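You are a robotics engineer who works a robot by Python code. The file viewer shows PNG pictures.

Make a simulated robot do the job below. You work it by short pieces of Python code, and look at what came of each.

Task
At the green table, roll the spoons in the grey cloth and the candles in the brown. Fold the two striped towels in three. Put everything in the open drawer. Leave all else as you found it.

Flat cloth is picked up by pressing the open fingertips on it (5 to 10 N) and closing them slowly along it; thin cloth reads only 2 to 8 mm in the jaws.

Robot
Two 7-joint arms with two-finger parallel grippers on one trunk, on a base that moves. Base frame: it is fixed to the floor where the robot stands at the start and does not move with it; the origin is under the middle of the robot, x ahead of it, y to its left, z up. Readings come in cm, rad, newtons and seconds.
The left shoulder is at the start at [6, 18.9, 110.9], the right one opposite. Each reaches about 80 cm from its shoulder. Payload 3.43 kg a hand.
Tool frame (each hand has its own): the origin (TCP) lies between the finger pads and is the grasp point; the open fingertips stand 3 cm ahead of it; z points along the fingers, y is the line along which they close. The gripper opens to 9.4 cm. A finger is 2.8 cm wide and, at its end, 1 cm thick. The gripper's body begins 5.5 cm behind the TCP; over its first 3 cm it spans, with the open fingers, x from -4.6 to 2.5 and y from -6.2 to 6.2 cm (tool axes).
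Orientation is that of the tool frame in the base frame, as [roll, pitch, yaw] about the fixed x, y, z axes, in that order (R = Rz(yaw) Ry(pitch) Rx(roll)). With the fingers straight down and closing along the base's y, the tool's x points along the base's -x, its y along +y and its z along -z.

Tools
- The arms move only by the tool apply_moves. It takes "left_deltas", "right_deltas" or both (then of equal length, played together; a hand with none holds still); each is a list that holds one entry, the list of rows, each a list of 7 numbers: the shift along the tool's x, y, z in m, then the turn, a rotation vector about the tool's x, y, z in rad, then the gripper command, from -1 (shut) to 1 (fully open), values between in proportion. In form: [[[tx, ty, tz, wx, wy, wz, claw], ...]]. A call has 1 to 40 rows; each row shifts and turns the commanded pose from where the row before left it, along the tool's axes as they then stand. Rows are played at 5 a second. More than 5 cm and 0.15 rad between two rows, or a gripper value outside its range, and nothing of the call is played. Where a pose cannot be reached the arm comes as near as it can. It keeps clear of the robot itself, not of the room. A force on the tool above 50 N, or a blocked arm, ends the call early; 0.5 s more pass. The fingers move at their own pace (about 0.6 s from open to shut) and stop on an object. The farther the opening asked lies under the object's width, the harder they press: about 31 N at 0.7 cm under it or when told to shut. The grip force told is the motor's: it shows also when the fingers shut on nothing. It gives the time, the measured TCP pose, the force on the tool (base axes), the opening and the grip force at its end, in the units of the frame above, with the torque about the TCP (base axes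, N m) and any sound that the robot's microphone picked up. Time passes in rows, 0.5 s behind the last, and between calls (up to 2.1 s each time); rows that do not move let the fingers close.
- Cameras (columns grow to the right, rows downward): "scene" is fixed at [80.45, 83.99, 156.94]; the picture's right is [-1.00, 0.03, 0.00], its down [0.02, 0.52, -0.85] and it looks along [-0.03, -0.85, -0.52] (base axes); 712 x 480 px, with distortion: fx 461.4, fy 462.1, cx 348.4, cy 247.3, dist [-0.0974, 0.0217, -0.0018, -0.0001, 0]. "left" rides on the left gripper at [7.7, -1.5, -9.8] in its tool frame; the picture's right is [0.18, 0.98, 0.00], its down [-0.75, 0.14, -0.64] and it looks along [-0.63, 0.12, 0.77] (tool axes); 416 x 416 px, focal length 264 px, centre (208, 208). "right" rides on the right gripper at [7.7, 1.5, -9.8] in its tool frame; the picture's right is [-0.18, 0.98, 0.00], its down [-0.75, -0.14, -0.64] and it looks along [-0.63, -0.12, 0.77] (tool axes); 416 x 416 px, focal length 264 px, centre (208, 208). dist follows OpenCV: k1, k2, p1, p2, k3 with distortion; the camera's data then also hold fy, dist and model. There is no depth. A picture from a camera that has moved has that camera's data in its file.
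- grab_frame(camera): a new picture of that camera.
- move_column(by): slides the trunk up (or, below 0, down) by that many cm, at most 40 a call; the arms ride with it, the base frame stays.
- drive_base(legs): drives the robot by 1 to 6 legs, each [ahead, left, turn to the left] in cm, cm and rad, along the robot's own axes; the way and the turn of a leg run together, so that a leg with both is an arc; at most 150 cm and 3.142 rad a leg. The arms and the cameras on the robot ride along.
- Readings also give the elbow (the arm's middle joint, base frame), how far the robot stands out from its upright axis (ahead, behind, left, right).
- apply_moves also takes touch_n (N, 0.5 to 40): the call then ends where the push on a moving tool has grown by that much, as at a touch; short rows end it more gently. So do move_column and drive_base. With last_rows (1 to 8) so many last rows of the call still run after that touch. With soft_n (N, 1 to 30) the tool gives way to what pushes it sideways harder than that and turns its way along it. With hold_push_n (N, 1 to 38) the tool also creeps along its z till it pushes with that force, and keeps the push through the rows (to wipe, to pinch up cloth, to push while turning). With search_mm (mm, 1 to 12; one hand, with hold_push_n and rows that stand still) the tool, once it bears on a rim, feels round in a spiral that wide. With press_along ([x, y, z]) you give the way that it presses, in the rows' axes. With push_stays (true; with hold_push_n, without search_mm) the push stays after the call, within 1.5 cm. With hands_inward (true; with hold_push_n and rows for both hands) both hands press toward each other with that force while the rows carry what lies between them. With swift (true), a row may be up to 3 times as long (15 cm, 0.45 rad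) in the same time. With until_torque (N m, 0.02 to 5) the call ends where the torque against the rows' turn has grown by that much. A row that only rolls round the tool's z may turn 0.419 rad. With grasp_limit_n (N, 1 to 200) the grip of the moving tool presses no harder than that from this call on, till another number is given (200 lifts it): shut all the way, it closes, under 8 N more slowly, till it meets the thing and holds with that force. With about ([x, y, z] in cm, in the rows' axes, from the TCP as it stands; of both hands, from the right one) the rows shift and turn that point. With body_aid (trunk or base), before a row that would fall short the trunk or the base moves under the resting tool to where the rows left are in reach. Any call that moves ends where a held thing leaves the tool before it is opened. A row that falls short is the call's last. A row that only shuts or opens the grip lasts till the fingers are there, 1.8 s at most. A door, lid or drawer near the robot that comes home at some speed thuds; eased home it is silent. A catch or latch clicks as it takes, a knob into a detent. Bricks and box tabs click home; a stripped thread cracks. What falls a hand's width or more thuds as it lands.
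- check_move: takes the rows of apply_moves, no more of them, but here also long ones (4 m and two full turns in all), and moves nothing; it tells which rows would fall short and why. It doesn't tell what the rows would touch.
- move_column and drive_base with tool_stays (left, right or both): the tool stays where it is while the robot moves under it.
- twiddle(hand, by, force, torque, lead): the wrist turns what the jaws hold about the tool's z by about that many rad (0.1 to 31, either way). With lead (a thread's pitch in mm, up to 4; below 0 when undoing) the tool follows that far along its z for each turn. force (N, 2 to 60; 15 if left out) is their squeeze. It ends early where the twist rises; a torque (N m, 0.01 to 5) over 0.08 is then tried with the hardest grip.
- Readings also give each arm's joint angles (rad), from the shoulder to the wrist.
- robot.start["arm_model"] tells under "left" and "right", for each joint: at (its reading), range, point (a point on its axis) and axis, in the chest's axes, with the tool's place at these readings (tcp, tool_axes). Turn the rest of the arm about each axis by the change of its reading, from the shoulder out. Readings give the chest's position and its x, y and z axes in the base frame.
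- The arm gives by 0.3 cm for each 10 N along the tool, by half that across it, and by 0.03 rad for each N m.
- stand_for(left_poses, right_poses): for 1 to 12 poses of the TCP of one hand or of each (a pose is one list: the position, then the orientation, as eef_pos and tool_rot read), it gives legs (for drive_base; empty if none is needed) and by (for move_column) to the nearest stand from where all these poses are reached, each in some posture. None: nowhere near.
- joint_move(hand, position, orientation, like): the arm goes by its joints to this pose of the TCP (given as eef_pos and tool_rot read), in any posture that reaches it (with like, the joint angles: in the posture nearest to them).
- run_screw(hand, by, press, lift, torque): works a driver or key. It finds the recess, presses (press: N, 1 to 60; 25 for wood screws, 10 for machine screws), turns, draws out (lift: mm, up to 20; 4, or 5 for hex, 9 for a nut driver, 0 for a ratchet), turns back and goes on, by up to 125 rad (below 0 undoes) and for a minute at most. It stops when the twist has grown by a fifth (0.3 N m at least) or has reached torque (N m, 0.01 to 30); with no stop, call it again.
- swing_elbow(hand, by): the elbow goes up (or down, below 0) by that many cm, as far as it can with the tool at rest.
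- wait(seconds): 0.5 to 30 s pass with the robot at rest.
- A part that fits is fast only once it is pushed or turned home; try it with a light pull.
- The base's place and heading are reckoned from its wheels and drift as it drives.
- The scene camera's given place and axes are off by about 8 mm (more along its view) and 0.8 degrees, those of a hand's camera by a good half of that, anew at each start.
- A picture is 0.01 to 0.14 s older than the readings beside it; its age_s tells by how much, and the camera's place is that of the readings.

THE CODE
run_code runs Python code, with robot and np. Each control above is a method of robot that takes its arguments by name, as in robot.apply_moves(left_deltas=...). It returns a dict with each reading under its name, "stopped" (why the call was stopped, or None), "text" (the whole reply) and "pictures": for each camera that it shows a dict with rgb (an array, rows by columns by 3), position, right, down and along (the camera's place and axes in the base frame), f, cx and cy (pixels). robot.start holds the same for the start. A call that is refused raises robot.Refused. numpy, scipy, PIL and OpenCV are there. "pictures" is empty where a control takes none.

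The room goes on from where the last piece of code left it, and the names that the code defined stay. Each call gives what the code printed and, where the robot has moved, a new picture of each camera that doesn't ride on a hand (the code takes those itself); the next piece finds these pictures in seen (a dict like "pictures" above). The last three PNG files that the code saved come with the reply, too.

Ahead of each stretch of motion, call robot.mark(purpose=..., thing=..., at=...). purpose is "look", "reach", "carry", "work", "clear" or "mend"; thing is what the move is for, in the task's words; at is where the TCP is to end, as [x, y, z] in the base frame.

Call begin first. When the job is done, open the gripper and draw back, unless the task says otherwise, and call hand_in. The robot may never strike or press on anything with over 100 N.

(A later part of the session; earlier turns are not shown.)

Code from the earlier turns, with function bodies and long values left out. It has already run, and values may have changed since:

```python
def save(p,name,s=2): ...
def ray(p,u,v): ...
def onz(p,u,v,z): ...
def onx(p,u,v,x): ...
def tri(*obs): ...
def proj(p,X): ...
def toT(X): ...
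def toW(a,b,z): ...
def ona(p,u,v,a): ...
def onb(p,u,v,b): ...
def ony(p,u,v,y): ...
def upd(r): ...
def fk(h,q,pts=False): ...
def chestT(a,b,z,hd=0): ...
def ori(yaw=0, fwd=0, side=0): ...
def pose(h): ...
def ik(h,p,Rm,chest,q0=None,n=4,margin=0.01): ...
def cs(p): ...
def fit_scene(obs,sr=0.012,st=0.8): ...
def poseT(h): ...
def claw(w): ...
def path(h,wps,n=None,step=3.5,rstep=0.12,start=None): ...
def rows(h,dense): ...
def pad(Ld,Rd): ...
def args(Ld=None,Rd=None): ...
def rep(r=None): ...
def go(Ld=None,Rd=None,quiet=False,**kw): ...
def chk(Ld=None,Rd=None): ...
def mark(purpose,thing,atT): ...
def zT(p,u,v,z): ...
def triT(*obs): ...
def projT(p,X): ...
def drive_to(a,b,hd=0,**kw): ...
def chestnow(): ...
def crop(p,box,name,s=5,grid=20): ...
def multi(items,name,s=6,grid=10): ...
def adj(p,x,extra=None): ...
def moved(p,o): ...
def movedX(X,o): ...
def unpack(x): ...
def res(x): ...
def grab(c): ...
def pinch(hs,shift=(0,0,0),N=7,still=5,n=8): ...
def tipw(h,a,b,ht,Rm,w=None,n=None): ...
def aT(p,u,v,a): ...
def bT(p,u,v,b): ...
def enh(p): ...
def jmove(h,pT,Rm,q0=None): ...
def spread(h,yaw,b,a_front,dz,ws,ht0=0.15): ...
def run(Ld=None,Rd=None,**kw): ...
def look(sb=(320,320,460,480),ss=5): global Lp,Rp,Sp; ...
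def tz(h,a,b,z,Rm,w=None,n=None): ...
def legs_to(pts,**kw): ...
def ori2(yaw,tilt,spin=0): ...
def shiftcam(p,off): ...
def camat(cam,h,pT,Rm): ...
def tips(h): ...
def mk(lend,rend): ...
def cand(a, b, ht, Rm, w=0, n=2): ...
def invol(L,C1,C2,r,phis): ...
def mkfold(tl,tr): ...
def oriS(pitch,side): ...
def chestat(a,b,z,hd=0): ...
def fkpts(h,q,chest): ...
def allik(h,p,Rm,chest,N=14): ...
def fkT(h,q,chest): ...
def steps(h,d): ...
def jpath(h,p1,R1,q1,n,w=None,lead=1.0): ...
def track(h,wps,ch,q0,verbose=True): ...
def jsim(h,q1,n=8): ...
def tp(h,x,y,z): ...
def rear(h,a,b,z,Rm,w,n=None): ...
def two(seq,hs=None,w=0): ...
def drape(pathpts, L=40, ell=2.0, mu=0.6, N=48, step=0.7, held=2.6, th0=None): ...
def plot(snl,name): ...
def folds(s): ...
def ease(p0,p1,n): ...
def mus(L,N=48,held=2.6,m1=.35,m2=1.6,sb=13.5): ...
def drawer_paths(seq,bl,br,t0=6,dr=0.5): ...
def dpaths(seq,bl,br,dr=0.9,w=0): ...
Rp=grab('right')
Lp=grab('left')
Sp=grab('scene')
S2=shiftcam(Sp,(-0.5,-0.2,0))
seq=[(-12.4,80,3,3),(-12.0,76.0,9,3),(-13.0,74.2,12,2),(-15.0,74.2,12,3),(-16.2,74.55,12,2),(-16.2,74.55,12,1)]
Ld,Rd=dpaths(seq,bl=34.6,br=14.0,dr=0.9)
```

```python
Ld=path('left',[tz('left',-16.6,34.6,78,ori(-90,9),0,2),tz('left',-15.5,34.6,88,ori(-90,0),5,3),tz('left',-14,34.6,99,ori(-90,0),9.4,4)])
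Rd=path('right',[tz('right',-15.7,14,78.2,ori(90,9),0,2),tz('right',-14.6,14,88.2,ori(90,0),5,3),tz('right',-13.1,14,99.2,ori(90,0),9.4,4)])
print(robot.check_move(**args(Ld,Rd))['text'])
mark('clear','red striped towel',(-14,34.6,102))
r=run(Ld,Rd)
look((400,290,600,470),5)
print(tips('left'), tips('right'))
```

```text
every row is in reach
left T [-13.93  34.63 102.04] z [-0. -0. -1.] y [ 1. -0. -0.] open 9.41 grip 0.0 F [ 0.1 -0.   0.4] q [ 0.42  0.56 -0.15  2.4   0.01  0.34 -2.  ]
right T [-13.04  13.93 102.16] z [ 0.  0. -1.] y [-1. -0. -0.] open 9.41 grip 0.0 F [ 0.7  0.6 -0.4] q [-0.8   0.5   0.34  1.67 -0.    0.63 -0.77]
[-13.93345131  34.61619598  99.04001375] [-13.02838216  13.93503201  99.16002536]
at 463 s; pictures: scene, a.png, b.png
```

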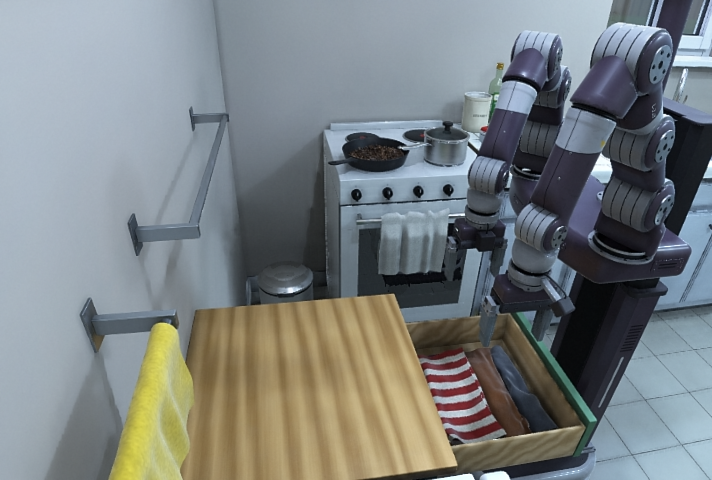

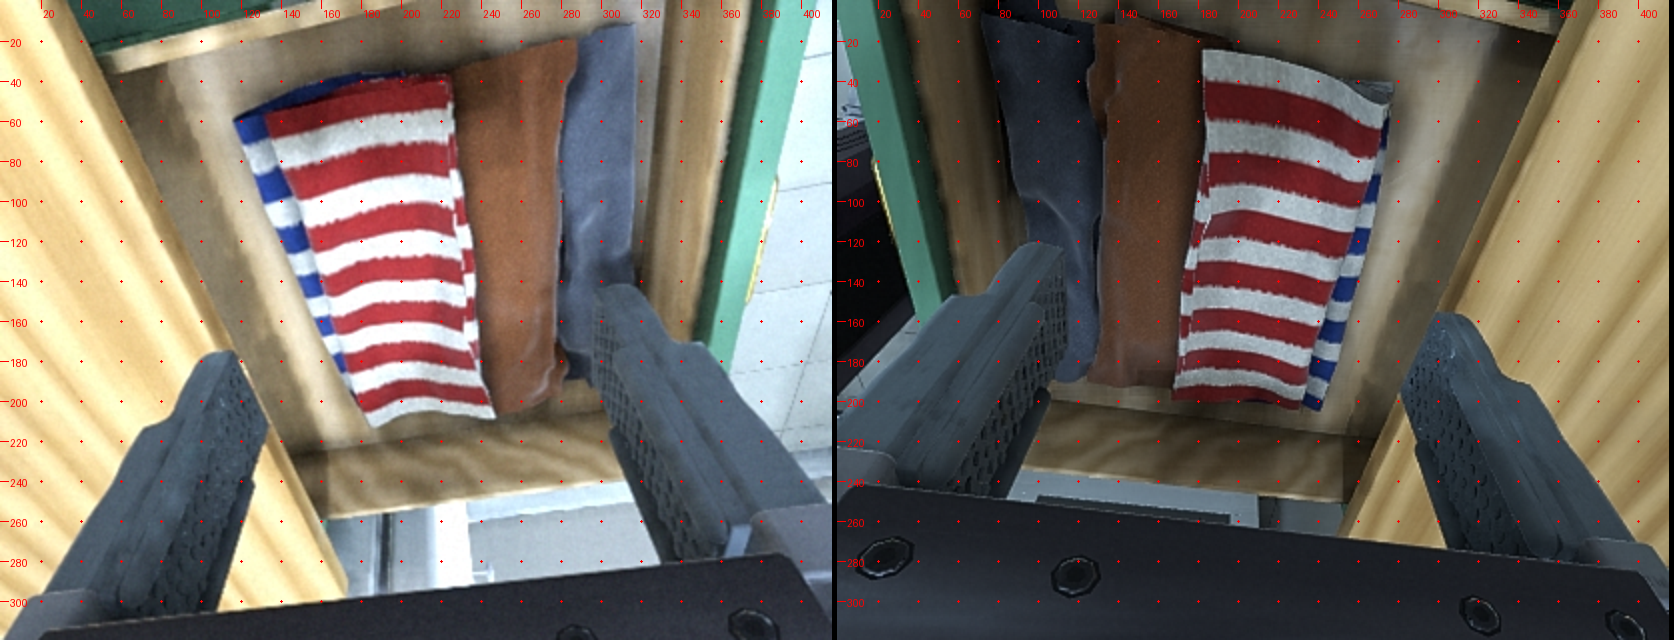

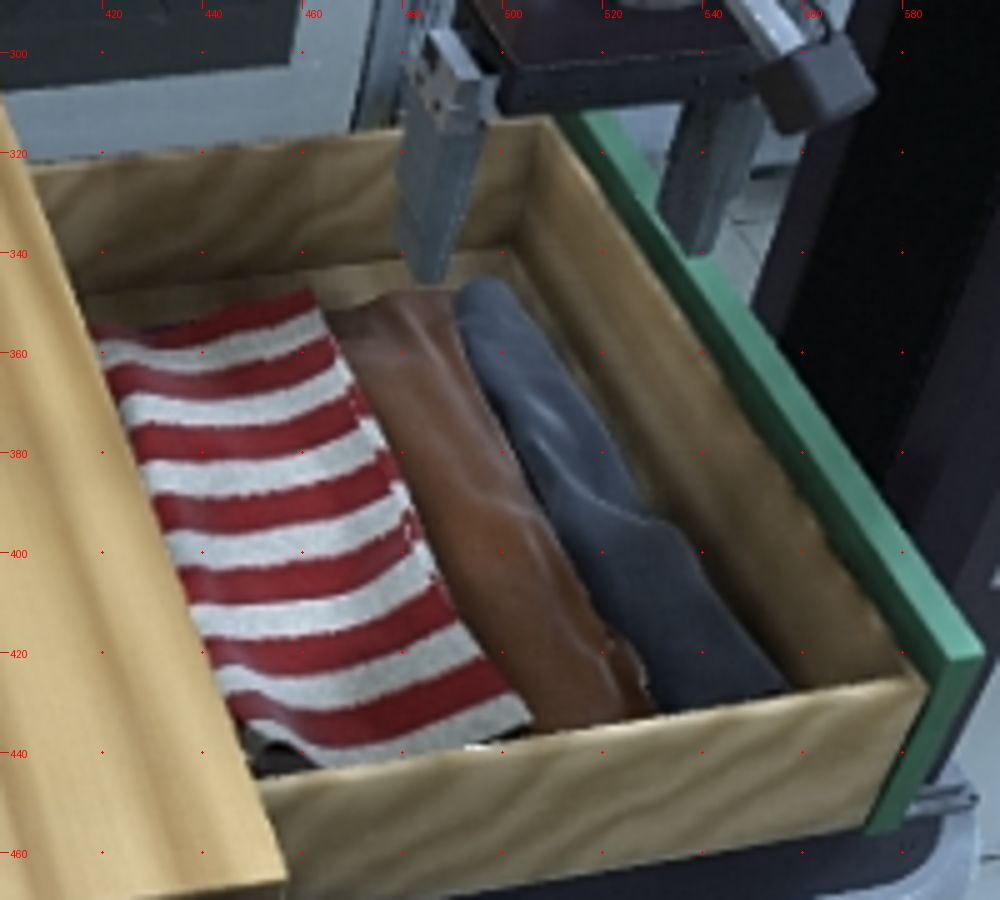

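```python
from PIL import Image
s0=robot.start['pictures']['scene']['rgb']; s1=Sp['rgb']
Image.fromarray(np.hstack([s0,s1]).astype('uint8')).save('a.png')
Image.fromarray(np.hstack([s0[270:480,170:620],s1[270:480,170:620]]).astype('uint8')).resize((1800,420),Image.BICUBIC).save('b.png')
S2=shiftcam(Sp,(-0.5,-0.2,0))
print('red near corners',bT(S2,462,347.5,11.0),bT(S2,506,434.5,37.7))
```

```text
red near corners [-16.8  11.   74.5] [-17.6  37.7  74.7]
at 463 s; pictures: a.png, b.png
```

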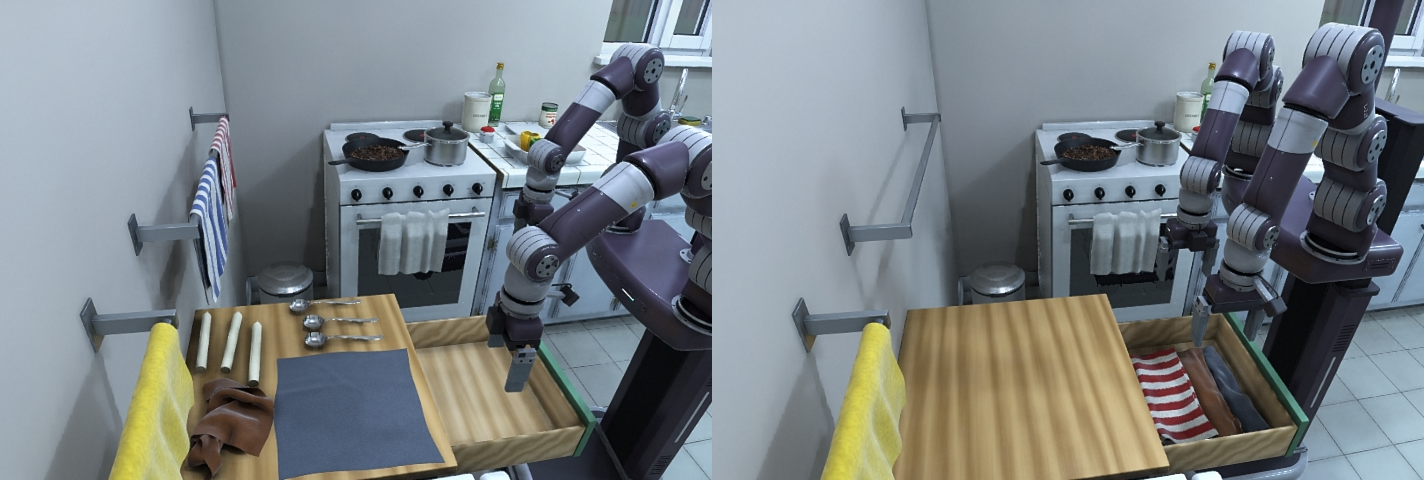

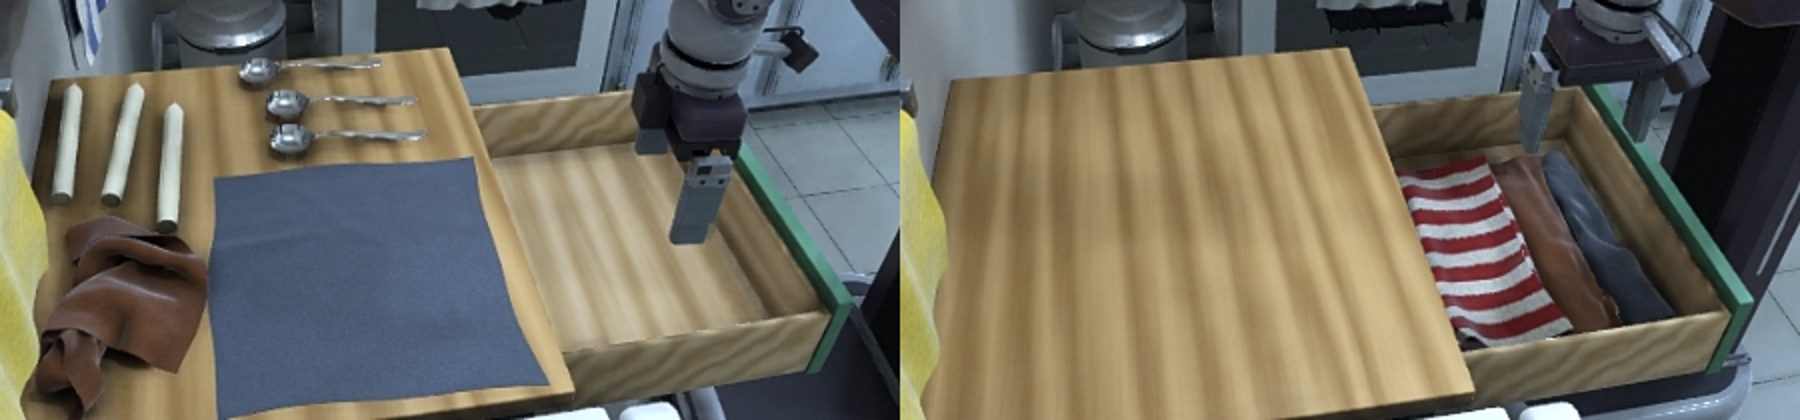

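Request:
hand_in()

```text
Handed in.
```

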